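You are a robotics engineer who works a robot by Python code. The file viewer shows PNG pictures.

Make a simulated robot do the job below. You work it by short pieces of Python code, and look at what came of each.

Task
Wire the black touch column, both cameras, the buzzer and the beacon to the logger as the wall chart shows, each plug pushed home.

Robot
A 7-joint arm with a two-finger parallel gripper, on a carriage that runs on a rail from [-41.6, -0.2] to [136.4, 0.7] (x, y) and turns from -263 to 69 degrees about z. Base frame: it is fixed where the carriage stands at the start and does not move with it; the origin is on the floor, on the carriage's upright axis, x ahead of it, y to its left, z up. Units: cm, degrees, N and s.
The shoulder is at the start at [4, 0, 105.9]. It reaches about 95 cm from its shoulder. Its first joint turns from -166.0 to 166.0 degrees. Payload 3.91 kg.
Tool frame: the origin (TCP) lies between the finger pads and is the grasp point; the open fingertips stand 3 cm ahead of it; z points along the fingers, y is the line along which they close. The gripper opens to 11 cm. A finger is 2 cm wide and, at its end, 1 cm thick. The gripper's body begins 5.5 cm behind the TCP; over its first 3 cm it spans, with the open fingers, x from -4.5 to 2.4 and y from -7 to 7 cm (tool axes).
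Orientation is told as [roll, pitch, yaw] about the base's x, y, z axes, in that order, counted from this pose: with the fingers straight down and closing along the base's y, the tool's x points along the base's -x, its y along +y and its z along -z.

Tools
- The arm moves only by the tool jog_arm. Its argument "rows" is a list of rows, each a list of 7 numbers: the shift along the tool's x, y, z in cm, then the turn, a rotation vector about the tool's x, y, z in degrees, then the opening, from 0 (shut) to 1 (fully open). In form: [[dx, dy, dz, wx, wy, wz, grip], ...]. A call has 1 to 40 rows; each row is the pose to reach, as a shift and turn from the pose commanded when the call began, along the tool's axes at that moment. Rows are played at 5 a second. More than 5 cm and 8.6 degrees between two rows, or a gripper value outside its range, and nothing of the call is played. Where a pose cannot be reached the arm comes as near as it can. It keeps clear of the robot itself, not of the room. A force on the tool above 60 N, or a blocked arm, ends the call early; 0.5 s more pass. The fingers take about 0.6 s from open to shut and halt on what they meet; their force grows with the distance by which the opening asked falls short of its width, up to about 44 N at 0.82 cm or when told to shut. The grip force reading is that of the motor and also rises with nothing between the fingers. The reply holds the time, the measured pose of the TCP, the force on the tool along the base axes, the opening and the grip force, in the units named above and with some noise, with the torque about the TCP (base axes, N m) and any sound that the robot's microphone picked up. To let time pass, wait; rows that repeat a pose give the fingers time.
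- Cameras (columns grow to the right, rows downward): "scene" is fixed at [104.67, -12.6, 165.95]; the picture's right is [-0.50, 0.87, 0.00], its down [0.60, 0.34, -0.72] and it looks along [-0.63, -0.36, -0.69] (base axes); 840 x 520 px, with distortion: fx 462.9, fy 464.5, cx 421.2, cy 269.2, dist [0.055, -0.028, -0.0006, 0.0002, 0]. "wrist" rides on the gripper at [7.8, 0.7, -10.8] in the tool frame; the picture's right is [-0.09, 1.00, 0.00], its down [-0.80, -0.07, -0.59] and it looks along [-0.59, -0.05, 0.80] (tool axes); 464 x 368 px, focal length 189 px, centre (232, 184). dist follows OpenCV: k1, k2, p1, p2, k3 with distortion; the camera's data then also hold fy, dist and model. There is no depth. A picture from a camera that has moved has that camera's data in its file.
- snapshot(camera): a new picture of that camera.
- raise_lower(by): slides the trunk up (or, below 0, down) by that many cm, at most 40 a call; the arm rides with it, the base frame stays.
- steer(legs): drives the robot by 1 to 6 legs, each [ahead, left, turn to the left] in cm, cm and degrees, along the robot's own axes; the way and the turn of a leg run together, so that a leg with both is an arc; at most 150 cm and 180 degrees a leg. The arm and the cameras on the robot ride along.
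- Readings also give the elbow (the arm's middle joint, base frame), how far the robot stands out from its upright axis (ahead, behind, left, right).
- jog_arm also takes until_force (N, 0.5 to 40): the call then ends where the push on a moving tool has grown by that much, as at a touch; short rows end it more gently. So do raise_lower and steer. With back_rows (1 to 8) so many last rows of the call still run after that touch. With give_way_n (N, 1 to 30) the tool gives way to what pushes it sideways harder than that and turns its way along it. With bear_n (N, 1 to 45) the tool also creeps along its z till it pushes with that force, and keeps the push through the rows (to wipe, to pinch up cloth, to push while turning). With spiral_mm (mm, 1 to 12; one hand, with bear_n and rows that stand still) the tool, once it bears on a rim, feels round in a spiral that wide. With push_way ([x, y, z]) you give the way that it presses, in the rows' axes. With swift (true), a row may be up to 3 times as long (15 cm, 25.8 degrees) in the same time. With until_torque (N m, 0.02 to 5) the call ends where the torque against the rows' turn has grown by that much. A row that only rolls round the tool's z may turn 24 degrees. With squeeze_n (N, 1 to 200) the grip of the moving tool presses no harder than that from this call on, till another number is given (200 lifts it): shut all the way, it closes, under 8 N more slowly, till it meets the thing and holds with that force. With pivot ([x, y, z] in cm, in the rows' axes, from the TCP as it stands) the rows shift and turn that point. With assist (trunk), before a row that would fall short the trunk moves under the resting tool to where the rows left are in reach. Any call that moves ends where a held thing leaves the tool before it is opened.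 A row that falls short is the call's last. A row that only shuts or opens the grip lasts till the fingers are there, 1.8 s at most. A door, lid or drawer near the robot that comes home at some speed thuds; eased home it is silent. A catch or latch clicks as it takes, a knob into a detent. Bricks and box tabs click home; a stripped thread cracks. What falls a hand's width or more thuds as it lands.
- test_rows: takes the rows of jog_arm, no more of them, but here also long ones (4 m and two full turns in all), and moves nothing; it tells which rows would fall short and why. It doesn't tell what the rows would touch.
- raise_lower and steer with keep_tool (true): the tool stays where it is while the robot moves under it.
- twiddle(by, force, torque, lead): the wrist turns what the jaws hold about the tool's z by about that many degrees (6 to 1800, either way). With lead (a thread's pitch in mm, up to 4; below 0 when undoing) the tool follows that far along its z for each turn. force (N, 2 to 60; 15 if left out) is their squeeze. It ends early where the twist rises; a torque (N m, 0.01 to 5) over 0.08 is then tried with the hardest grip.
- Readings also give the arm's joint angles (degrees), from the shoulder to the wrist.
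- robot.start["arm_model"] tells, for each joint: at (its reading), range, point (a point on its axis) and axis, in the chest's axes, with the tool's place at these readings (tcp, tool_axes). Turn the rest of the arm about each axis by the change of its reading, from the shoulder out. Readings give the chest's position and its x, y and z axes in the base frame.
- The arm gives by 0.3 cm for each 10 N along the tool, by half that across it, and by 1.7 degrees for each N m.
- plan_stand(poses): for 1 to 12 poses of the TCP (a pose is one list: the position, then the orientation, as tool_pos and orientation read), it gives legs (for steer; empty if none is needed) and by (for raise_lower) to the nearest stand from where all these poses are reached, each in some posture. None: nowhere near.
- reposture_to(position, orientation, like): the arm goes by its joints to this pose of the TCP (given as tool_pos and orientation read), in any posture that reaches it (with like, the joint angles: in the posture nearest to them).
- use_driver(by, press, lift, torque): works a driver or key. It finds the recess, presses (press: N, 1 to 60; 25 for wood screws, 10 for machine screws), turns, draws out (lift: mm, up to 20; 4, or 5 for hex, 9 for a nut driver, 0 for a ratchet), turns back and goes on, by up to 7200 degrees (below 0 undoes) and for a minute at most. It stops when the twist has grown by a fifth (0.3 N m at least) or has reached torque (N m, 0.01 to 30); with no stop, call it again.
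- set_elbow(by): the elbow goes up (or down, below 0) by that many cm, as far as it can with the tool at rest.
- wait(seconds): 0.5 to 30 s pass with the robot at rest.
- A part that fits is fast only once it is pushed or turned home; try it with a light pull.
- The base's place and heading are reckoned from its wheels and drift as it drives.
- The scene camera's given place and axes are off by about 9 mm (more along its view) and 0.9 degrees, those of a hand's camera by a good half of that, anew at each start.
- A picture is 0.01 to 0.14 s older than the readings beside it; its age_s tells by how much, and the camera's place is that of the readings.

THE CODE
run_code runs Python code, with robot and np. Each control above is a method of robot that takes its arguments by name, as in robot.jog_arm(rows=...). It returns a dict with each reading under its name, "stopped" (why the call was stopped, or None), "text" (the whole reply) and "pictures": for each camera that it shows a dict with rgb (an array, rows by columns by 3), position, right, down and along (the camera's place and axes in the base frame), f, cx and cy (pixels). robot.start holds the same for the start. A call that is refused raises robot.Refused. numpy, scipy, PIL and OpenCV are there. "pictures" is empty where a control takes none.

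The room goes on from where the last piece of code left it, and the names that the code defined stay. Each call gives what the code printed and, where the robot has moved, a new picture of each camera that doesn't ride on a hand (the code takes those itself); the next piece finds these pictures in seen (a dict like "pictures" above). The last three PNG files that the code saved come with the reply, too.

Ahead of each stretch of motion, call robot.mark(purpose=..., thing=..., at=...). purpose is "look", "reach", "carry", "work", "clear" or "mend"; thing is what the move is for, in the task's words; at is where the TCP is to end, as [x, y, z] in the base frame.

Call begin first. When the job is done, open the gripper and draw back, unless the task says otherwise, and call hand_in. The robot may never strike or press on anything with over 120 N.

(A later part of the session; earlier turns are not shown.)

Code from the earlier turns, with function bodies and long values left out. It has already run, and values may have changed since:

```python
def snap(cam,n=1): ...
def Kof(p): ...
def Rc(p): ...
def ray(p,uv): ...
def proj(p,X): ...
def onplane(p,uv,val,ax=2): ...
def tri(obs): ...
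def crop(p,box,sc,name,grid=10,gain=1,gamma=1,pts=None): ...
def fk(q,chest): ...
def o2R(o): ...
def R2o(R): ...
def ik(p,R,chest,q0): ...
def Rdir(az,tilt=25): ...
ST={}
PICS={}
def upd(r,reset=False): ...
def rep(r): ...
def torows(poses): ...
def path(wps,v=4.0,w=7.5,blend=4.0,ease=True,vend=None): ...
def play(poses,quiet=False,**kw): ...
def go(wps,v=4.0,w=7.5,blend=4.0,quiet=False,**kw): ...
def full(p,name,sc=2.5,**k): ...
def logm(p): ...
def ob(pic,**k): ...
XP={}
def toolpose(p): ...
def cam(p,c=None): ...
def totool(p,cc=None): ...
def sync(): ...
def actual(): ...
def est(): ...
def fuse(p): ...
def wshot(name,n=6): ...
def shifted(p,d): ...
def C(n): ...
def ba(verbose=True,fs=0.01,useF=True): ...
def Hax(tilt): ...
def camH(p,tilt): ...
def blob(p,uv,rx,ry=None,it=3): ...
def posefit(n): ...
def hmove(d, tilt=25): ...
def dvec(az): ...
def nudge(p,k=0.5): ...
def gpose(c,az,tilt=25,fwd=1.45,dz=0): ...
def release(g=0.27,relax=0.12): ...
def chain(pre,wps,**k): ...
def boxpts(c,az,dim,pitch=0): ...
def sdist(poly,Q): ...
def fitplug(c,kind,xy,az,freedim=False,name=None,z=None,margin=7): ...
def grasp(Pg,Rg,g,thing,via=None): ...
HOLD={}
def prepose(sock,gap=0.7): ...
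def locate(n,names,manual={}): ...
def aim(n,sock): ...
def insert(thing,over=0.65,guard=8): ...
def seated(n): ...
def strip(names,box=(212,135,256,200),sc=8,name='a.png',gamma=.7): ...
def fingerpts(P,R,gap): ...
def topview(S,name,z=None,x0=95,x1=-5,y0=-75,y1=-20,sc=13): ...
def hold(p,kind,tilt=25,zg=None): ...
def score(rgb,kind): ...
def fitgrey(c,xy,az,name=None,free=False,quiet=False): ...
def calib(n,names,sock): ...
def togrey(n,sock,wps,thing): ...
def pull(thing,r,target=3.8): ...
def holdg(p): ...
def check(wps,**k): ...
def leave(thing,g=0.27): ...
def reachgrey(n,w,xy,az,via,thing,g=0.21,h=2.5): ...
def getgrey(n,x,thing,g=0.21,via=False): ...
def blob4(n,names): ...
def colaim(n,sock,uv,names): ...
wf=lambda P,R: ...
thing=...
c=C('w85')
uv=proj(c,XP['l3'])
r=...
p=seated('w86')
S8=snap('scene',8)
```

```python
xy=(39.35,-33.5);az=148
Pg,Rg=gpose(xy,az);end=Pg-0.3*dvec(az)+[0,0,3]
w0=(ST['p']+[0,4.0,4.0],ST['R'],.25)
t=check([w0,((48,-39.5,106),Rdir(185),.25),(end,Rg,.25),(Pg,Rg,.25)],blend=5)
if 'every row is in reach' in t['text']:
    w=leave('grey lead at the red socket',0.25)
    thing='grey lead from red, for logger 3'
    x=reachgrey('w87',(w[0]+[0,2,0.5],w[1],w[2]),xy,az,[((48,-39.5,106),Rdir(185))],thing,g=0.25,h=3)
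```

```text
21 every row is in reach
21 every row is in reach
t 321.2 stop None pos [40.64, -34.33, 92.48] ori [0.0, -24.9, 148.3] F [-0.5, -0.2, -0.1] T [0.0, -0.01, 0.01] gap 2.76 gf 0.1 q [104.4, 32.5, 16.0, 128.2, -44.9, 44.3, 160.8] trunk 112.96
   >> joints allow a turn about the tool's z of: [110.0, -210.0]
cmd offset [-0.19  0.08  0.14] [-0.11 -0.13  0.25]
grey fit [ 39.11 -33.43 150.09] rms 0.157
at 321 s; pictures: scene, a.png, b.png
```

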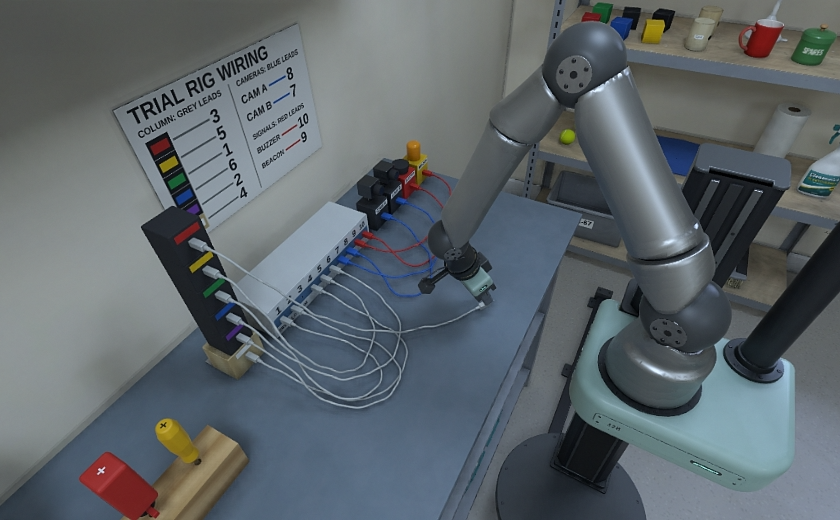

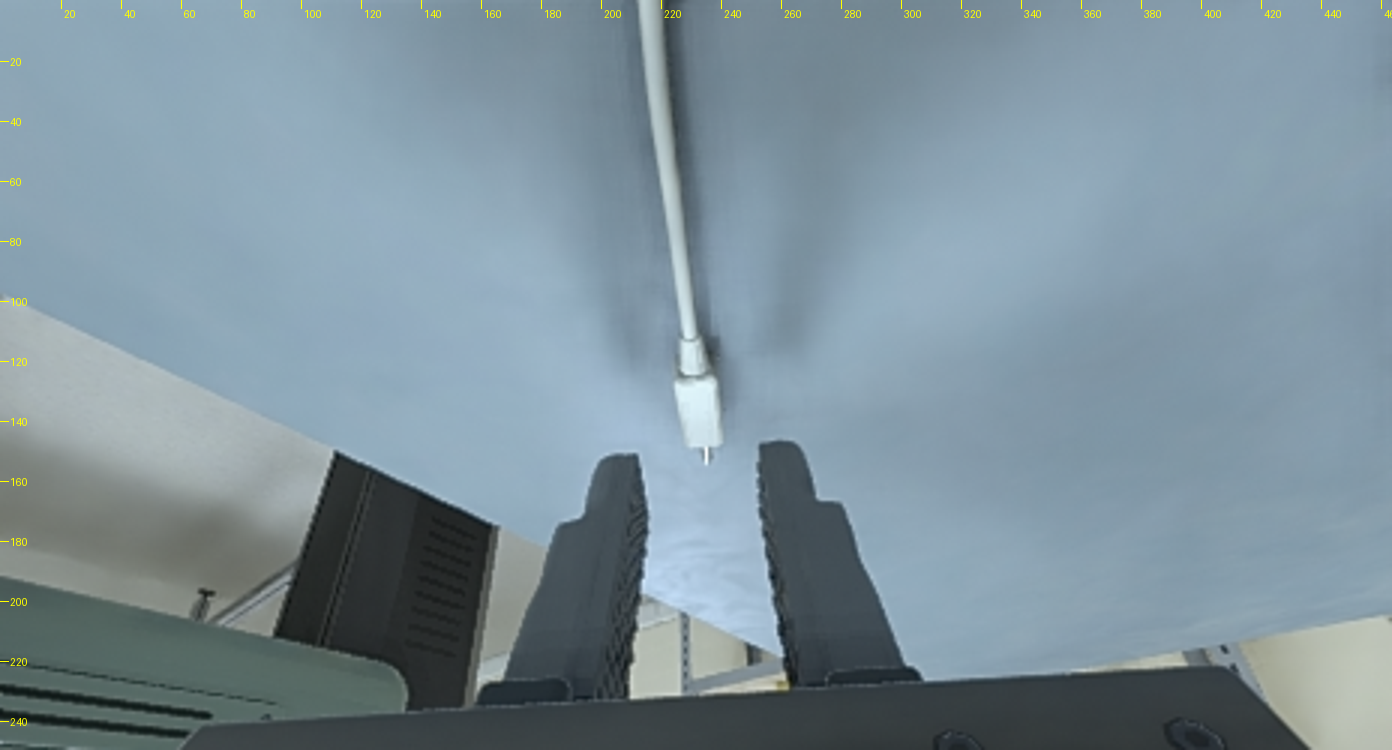

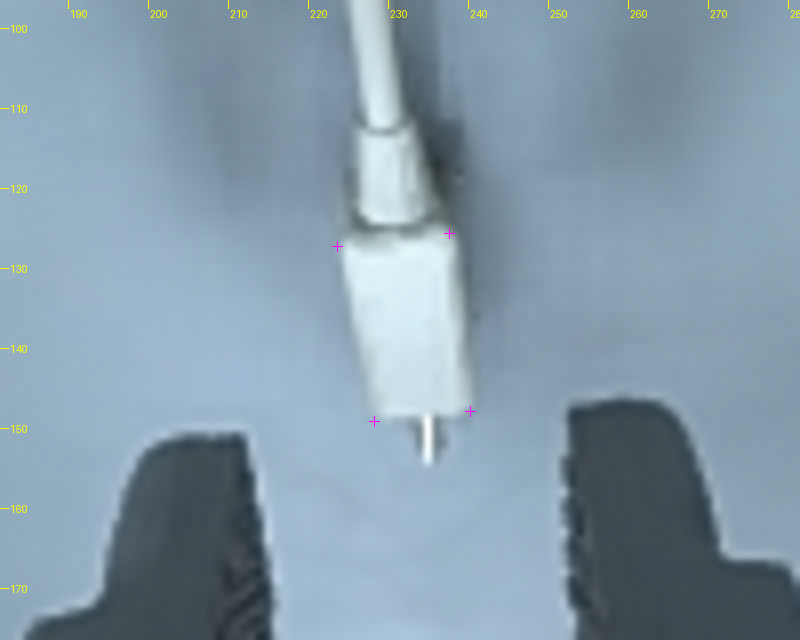

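```python
S=getgrey('w88',x,thing,g=0.25)
p=togrey('w89','l3',lambda P,R:[(S+[2,-1.8,8],Rdir(165),0),((49,-50,101),Rdir(228),0),((P[0],-60,97),Rdir(268),0),(P+[0,1.0,0.6],R,0)],thing)
strip(['w52','w80','w88','w89'],name='c.png')
```

```text
t 323.5 stop None pos [40.29, -34.33, 89.32] ori [-0.2, -24.8, 150.1] F [-0.1, -0.4, 1.0] T [0.03, 0.0, 0.0] gap 1.07 gf 43.8 q [103.1, 36.8, 13.9, 128.3, -50.1, 40.6, 164.3] trunk 112.9
   >> mean force: [-0.16, -0.18, 0.09]
   >> joints allow a turn about the tool's z of: [110.0, -250.0]
hold g za -2.63 front 2.62 v 176.7
[ 40.34 -34.3   89.32] [ -0.09 -24.88 150.14]
[ 59.01 -64.74  92.68]
t 328.2 stop None pos [58.78, -64.77, 92.56] ori [0.1, -24.9, -90.0] F [0.2, 0.2, 0.2] T [0.0, -0.03, 0.02] gap 1.07 gf 44.3 q [103.7, 54.3, 36.7, 90.6, -69.4, 32.3, 61.1] trunk 112.92
   >> joints allow a turn about the tool's z of: [210.0, -230.0]
[ 58.84 -64.84  92.6 ] [  0.09 -24.88 -90.1 ]
at 328 s; pictures: scene, a.png, b.png, c.png
```

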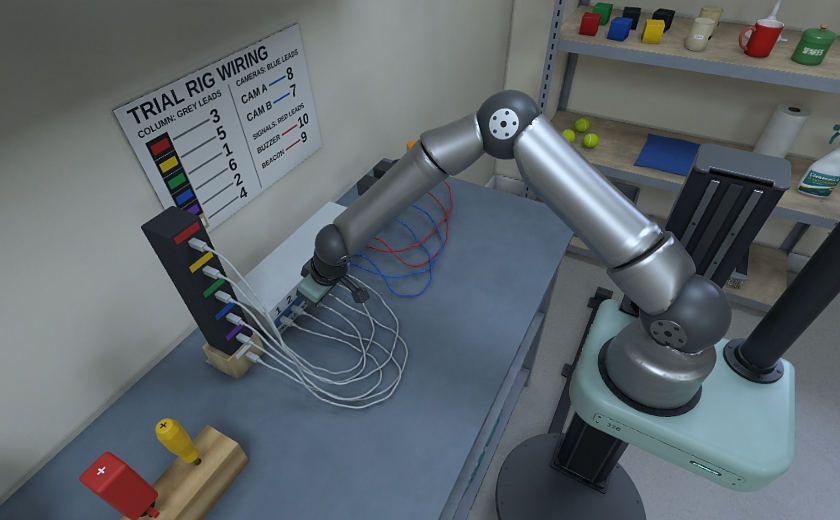

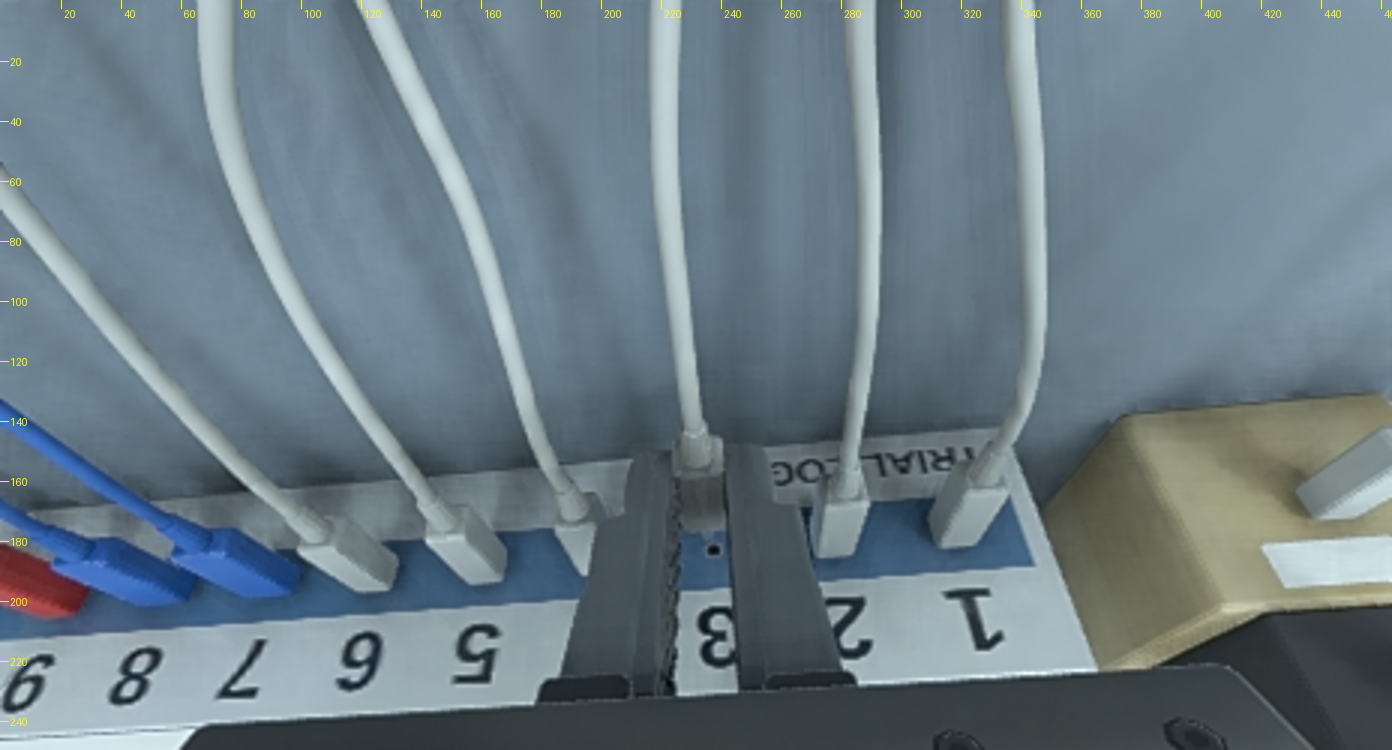

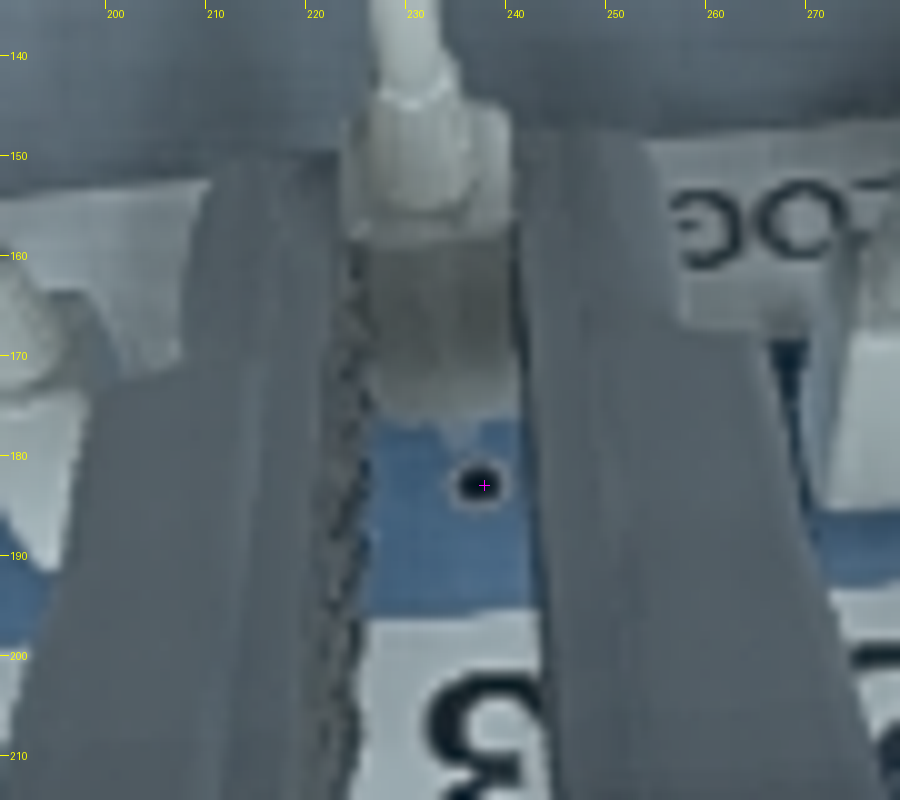

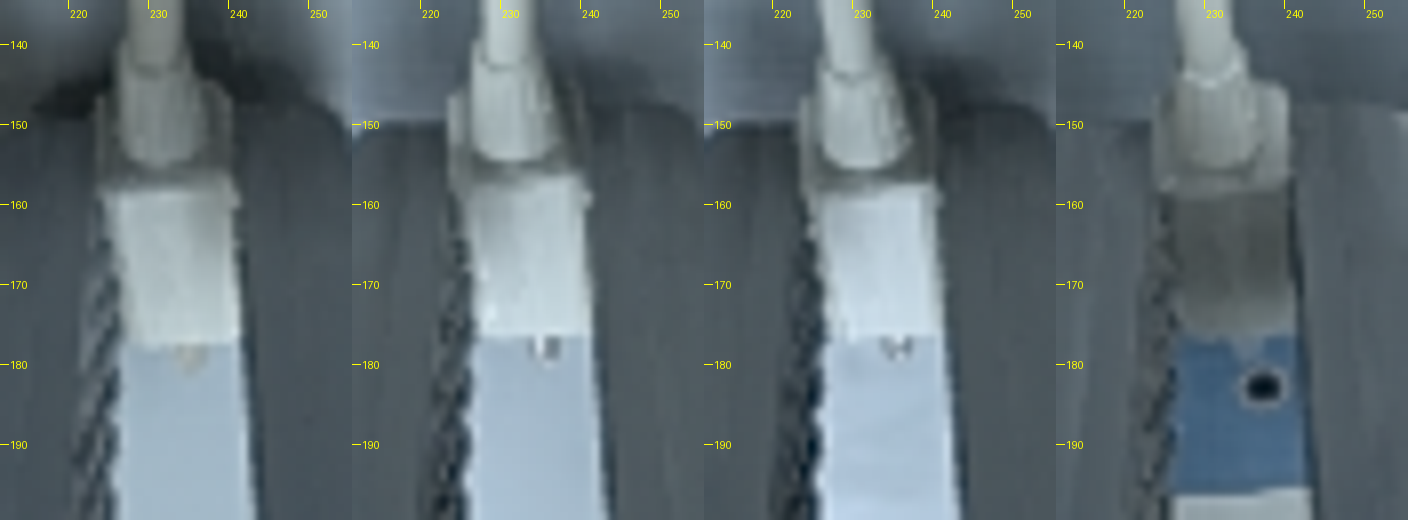

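```python
HOLD.update(za=-2.71,front=2.74,lat=0.01);locate('w89',[],dict(l3=(237.4,182.9)));aim('w89','l3')
r=insert(thing,guard=10)
if 'snap' in r['text']: r=pull(thing,r,3.2)
p=seated('w90')
```

```text
locate [ 0.04 -0.01  0.01 -0.   -0.    0.  ] {'l3': (array([237.4, 182.9]), array([0.1, 0. ]))}
socket in plug axes [ 4.62  0.13 -2.56] left 0.12 up 0.15 travel 1.88
t 332.2 stop None pos [58.92, -66.77, 92.81] ori [-0.2, -24.2, -90.3] F [-4.1, 13.4, 1.6] T [0.25, 0.05, -0.07] gap 1.07 gf 44.0 q [103.7, 57.5, 38.7, 84.9, -67.2, 36.0, 56.6] trunk 113.02
   >> joints allow a turn about the tool's z of: [200.0, -230.0]
   >> heard: snap
t 333.3 stop None pos [58.91, -66.73, 92.76] ori [-0.2, -25.0, -90.2] F [-1.9, -4.5, -2.8] T [-0.11, 0.05, -0.09] gap 1.07 gf 44.3 q [103.4, 56.7, 37.7, 86.2, -68.5, 34.4, 58.4] trunk 113.07
   >> mean force: [-1.72, -4.42, -1.93]
   >> joints allow a turn about the tool's z of: [210.0, -230.0]
at 333 s; pictures: scene, b.png
```

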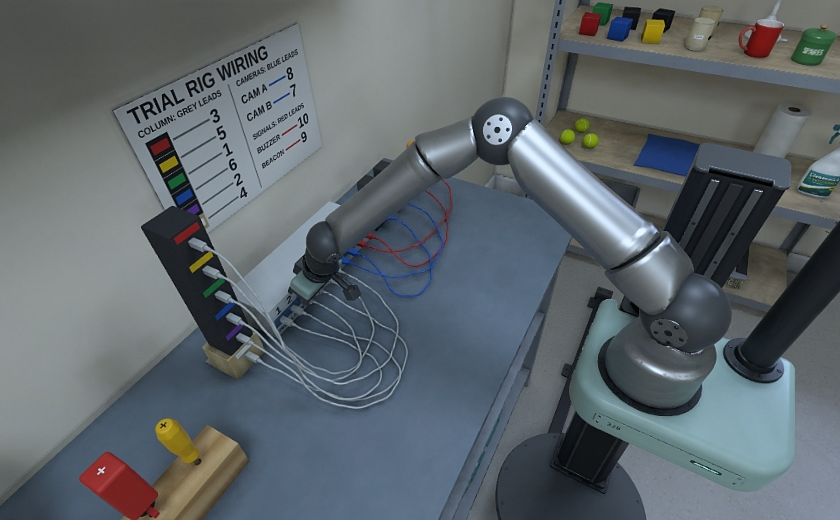

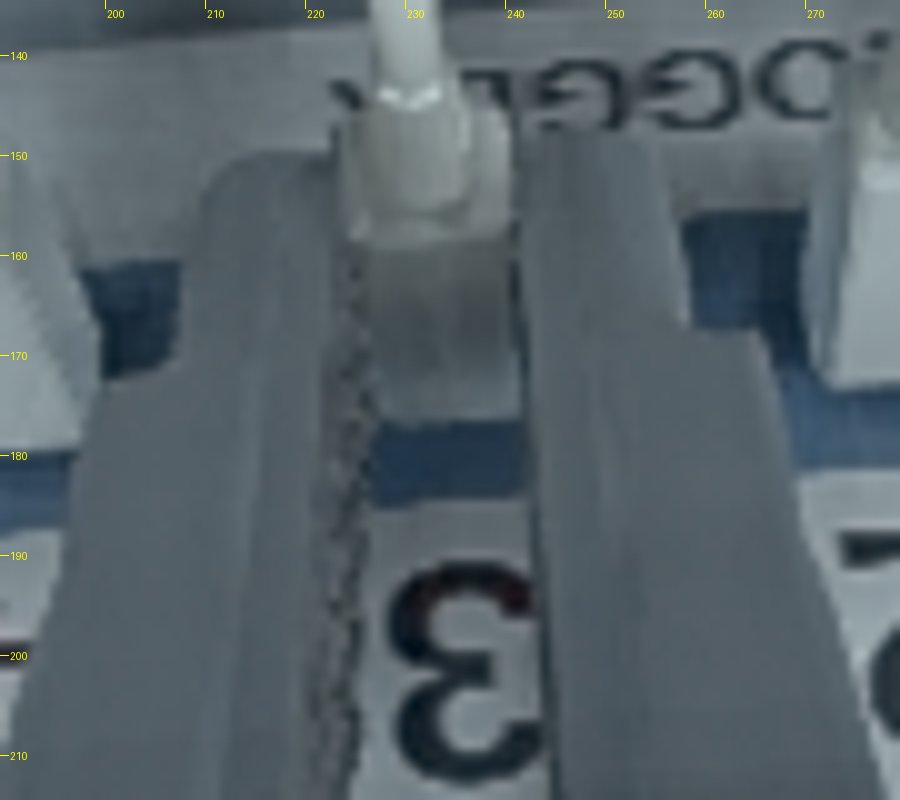

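```python
endp=np.array([52,-48,114.])
t=check([(ST['p']+[0,2,5.5],ST['R'],.2),(ST['p']+[-2,7,12],ST['R'],.4),(endp,Rdir(270),1.0)],blend=4)
if 'every row is in reach' in t['text']:
    w=leave('grey lead at logger 3',0.2)
    robot.mark(purpose='clear',thing='the wired rig',at=list(endp))
    r=go([(w[0]+[0,0,2],w[1],w[2]),(w[0]+[-2,5,8.5],w[1],.4),(endp,Rdir(270),1.0)],blend=4)
    p=wshot('w91');full(p,'a.png',3,gamma=.85)
    S8=snap('scene',8);crop(S8,(100,10,480,420),4,'b.png',gamma=.85);topview(S8,'c.png')
```

```text
10 every row is in reach
t 336.8 stop None pos [51.8, -48.03, 113.71] ori [-0.1, -25.3, -89.7] F [-0.7, -0.3, -0.7] T [0.02, 0.03, -0.01] gap 10.99 gf 0.1 q [147.1, 17.0, 71.2, 119.0, -36.7, 34.8, 35.8] trunk 112.93
   >> joints allow a turn about the tool's z of: [160.0, -50.0]
at 337 s; pictures: scene, a.png, b.png, c.png
```

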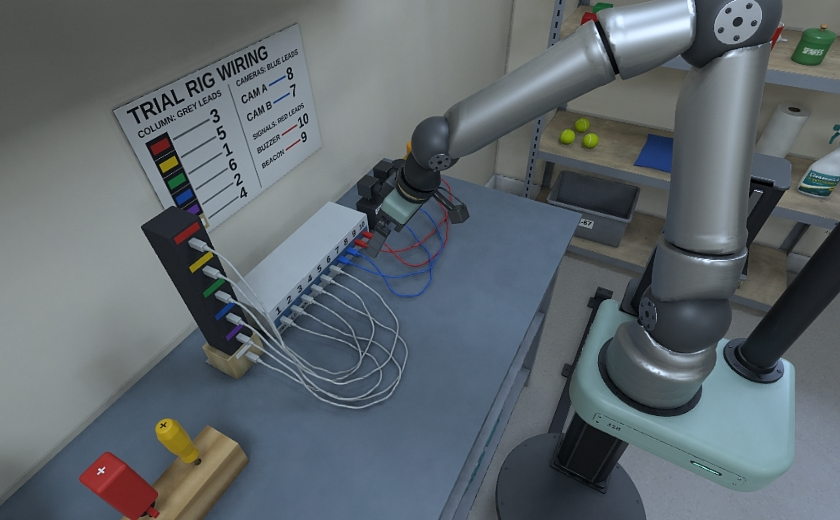

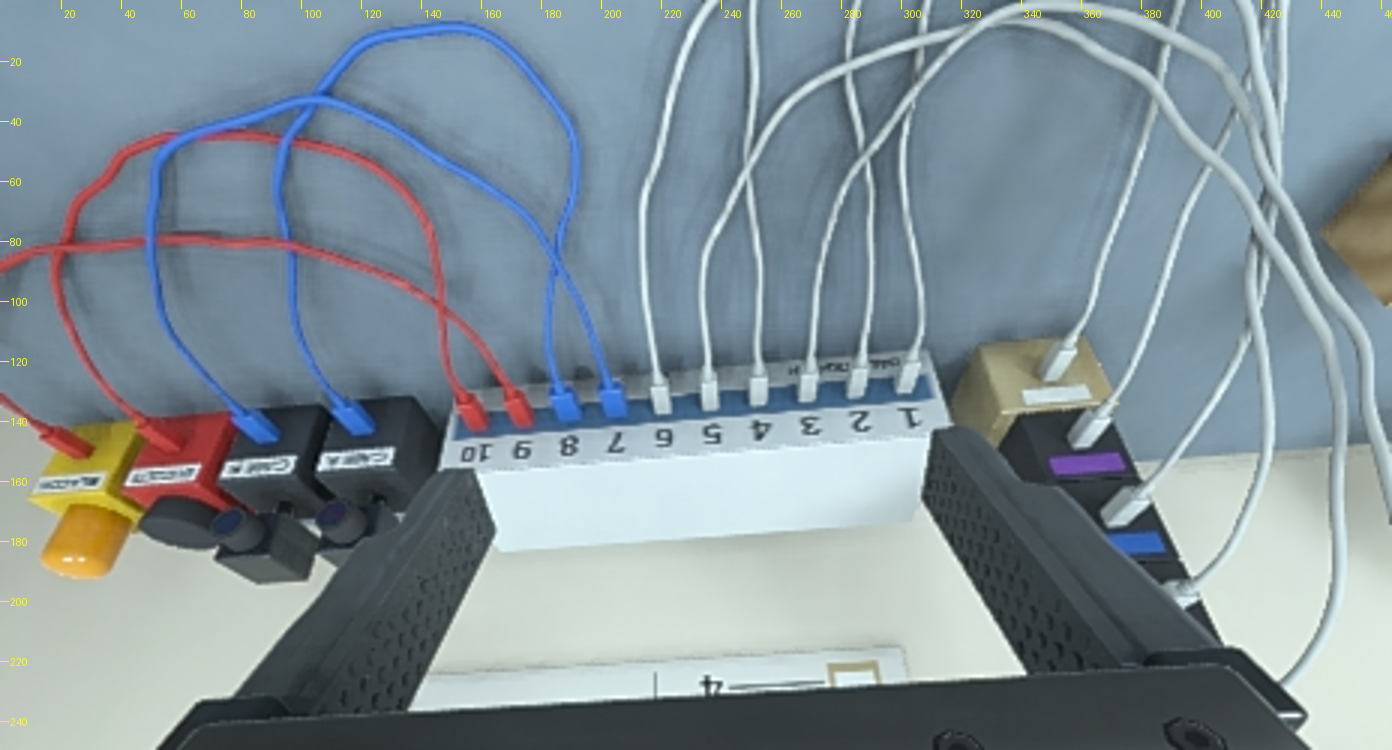

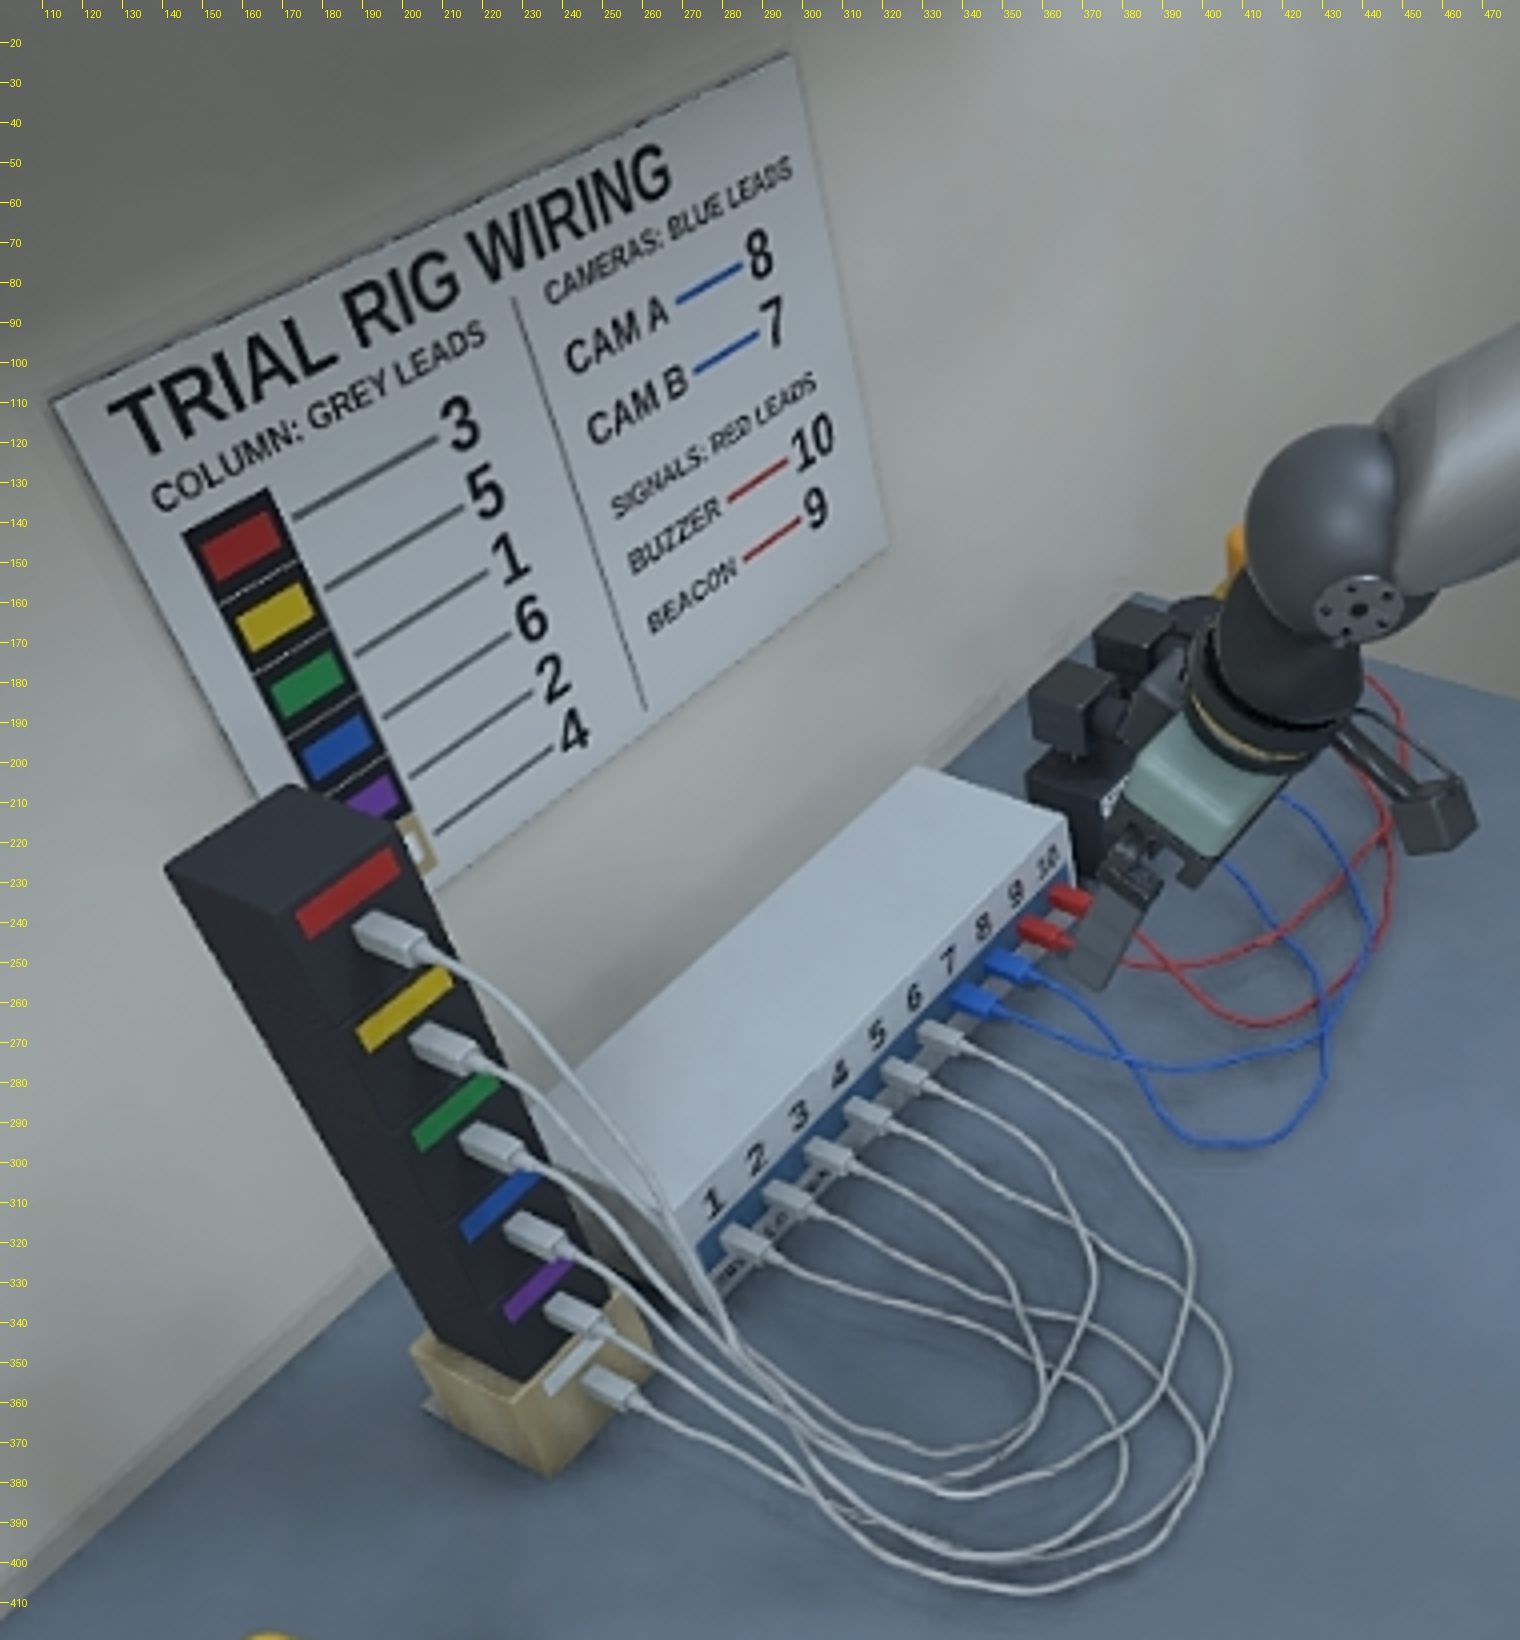

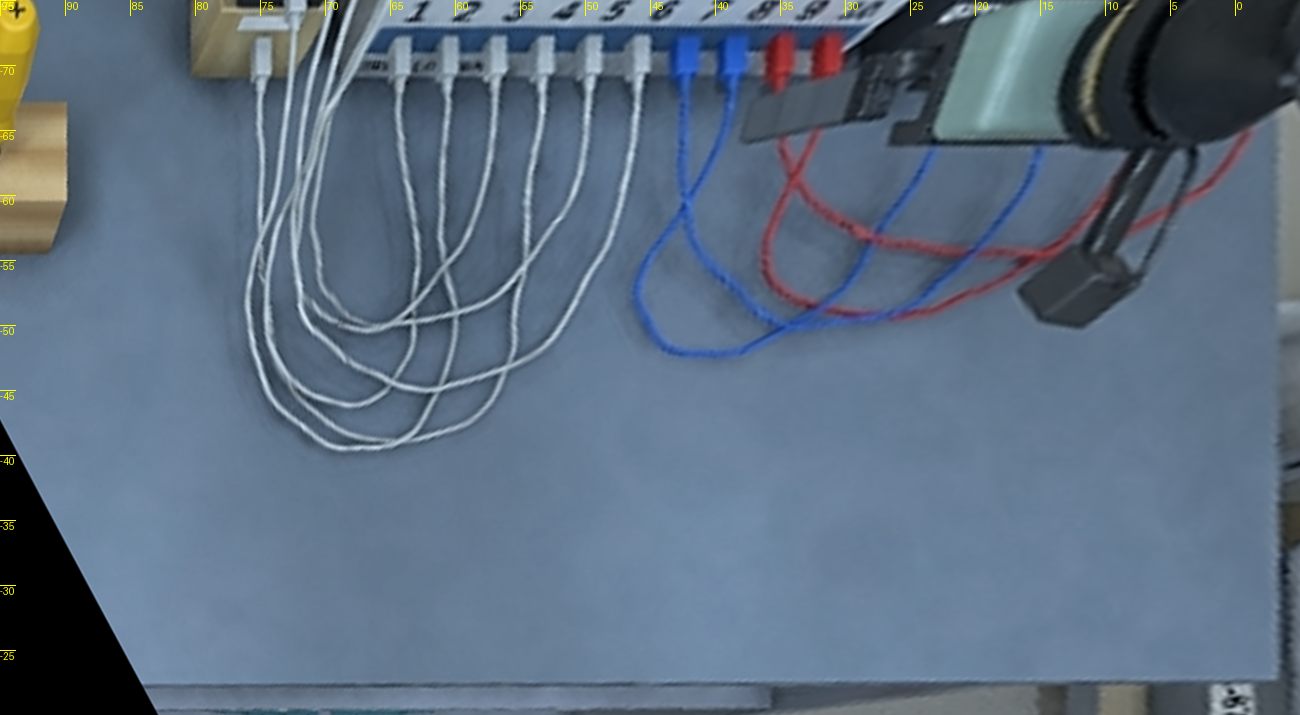

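```python
from PIL import Image
a=np.array(robot.start['pictures']['scene']['rgb']).astype(np.uint8);b=np.clip(S8['rgb'],0,255).astype(np.uint8)
Image.fromarray(np.vstack([a,b])).resize((1260,1560),Image.LANCZOS).save('a.png')
crop(PICS['w91'],(0,110,160,200),9,'b.png',gamma=.8)
crop(PICS['w91'],(140,105,320,165),8,'c.png',gamma=.9)
```

```text
at 337 s; pictures: a.png, b.png, c.png
```

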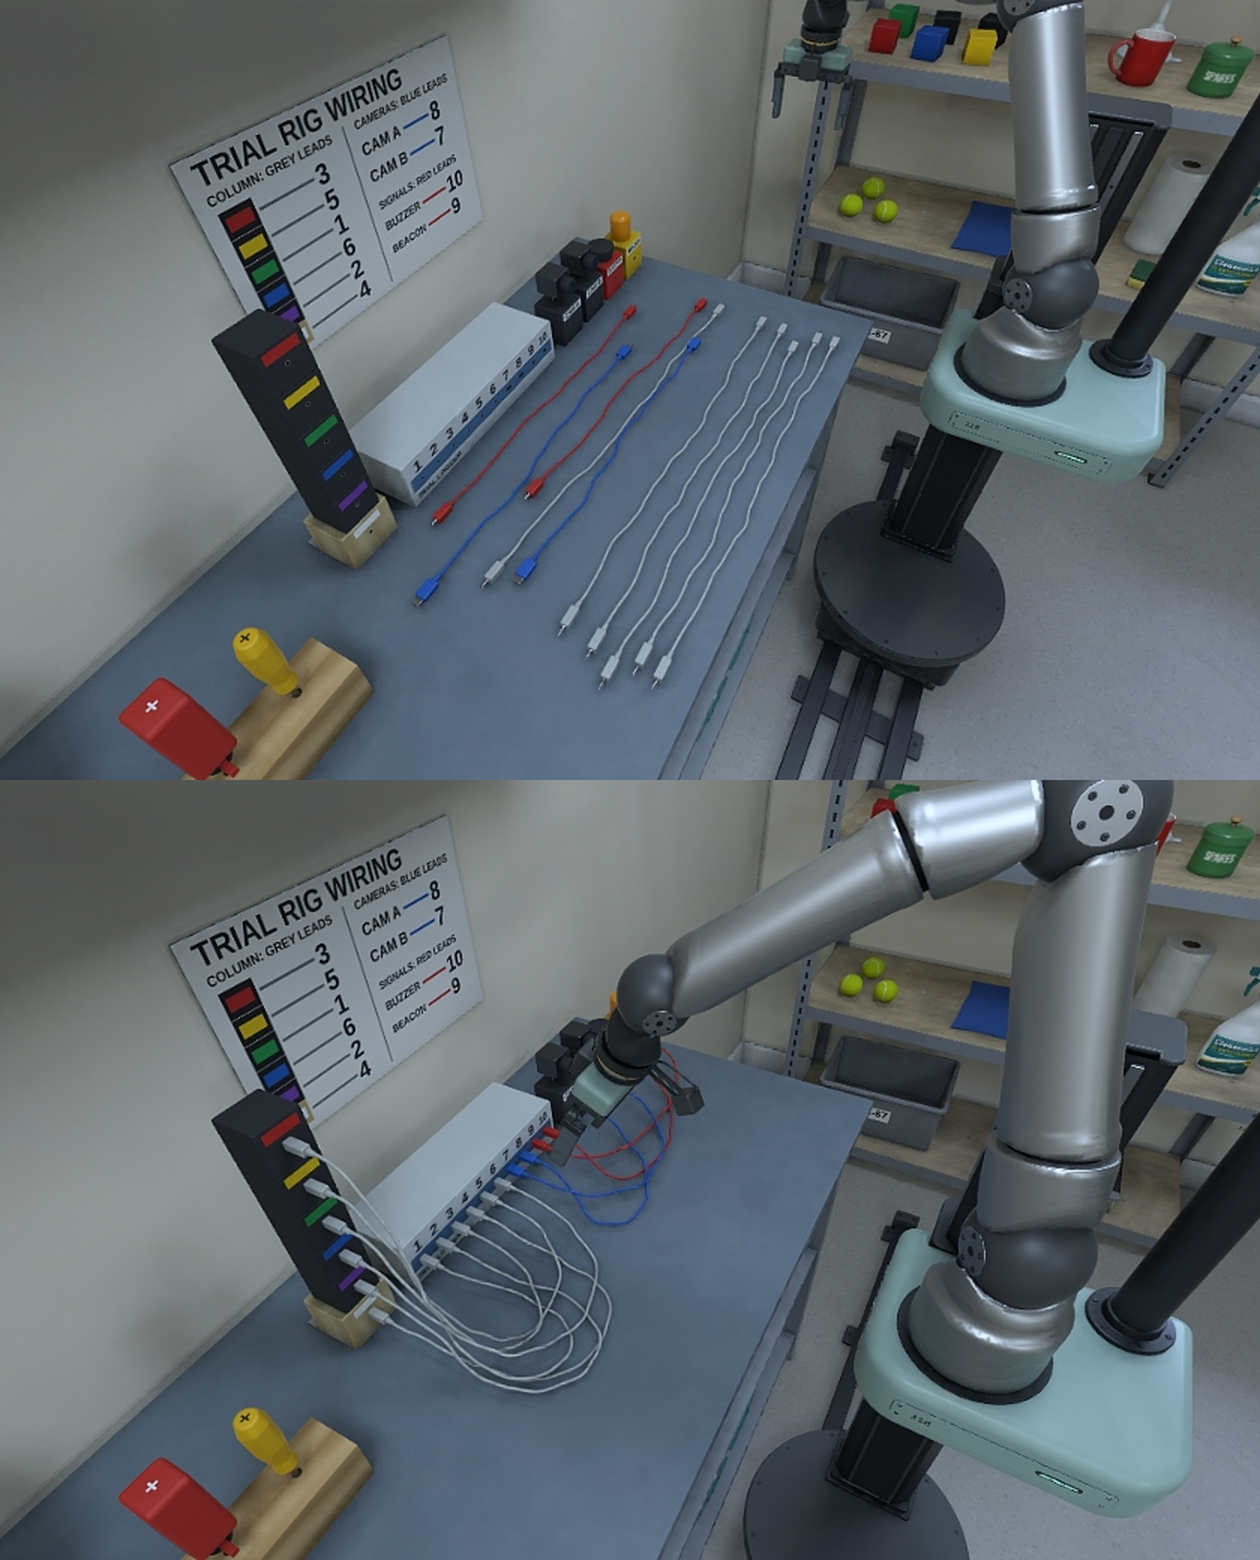

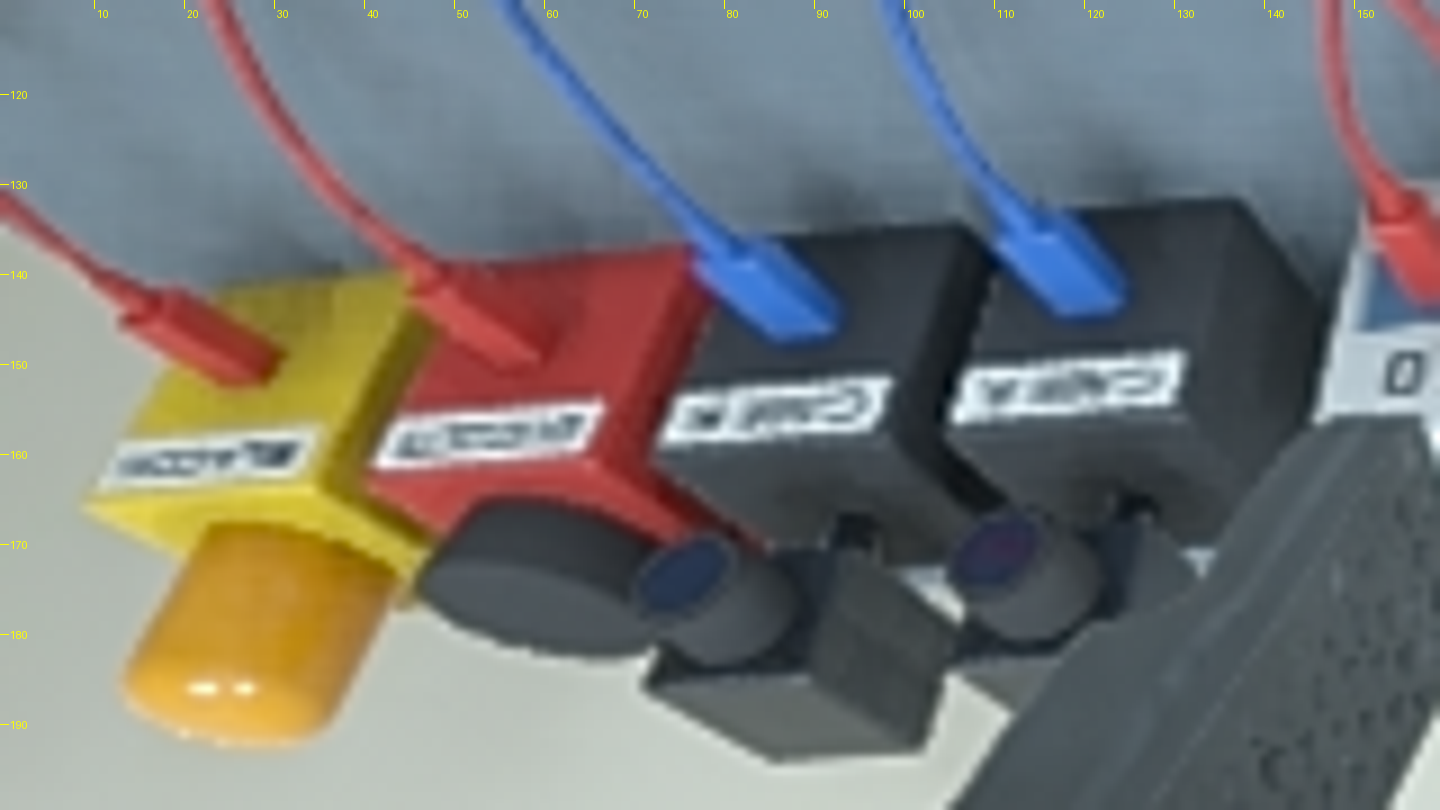

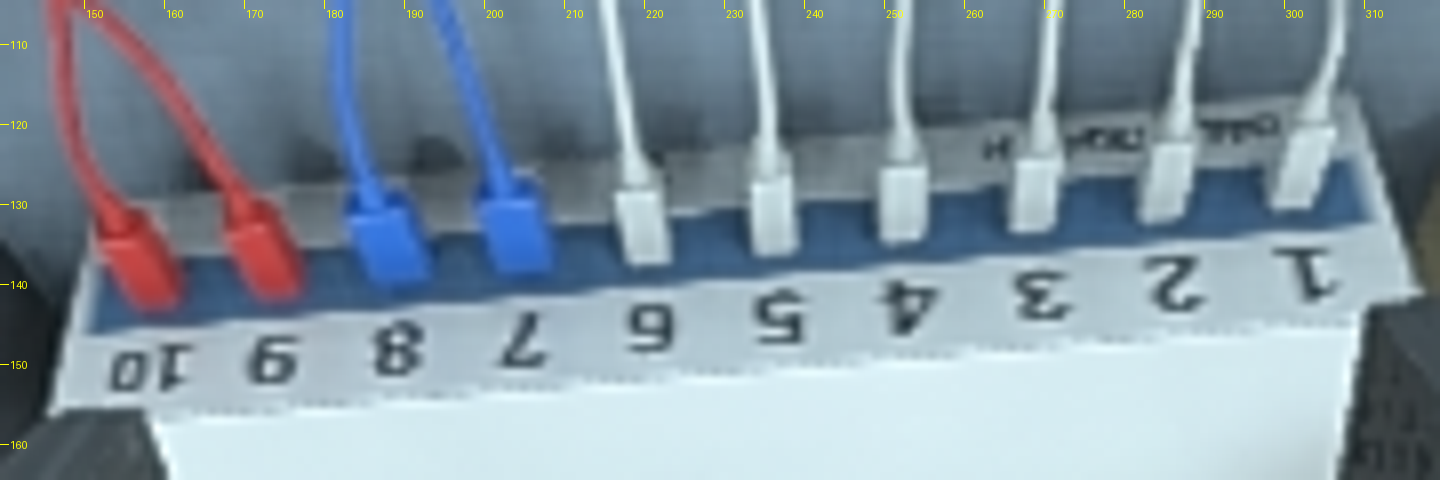

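Request:
hand_in()

```text
Handed in.
```

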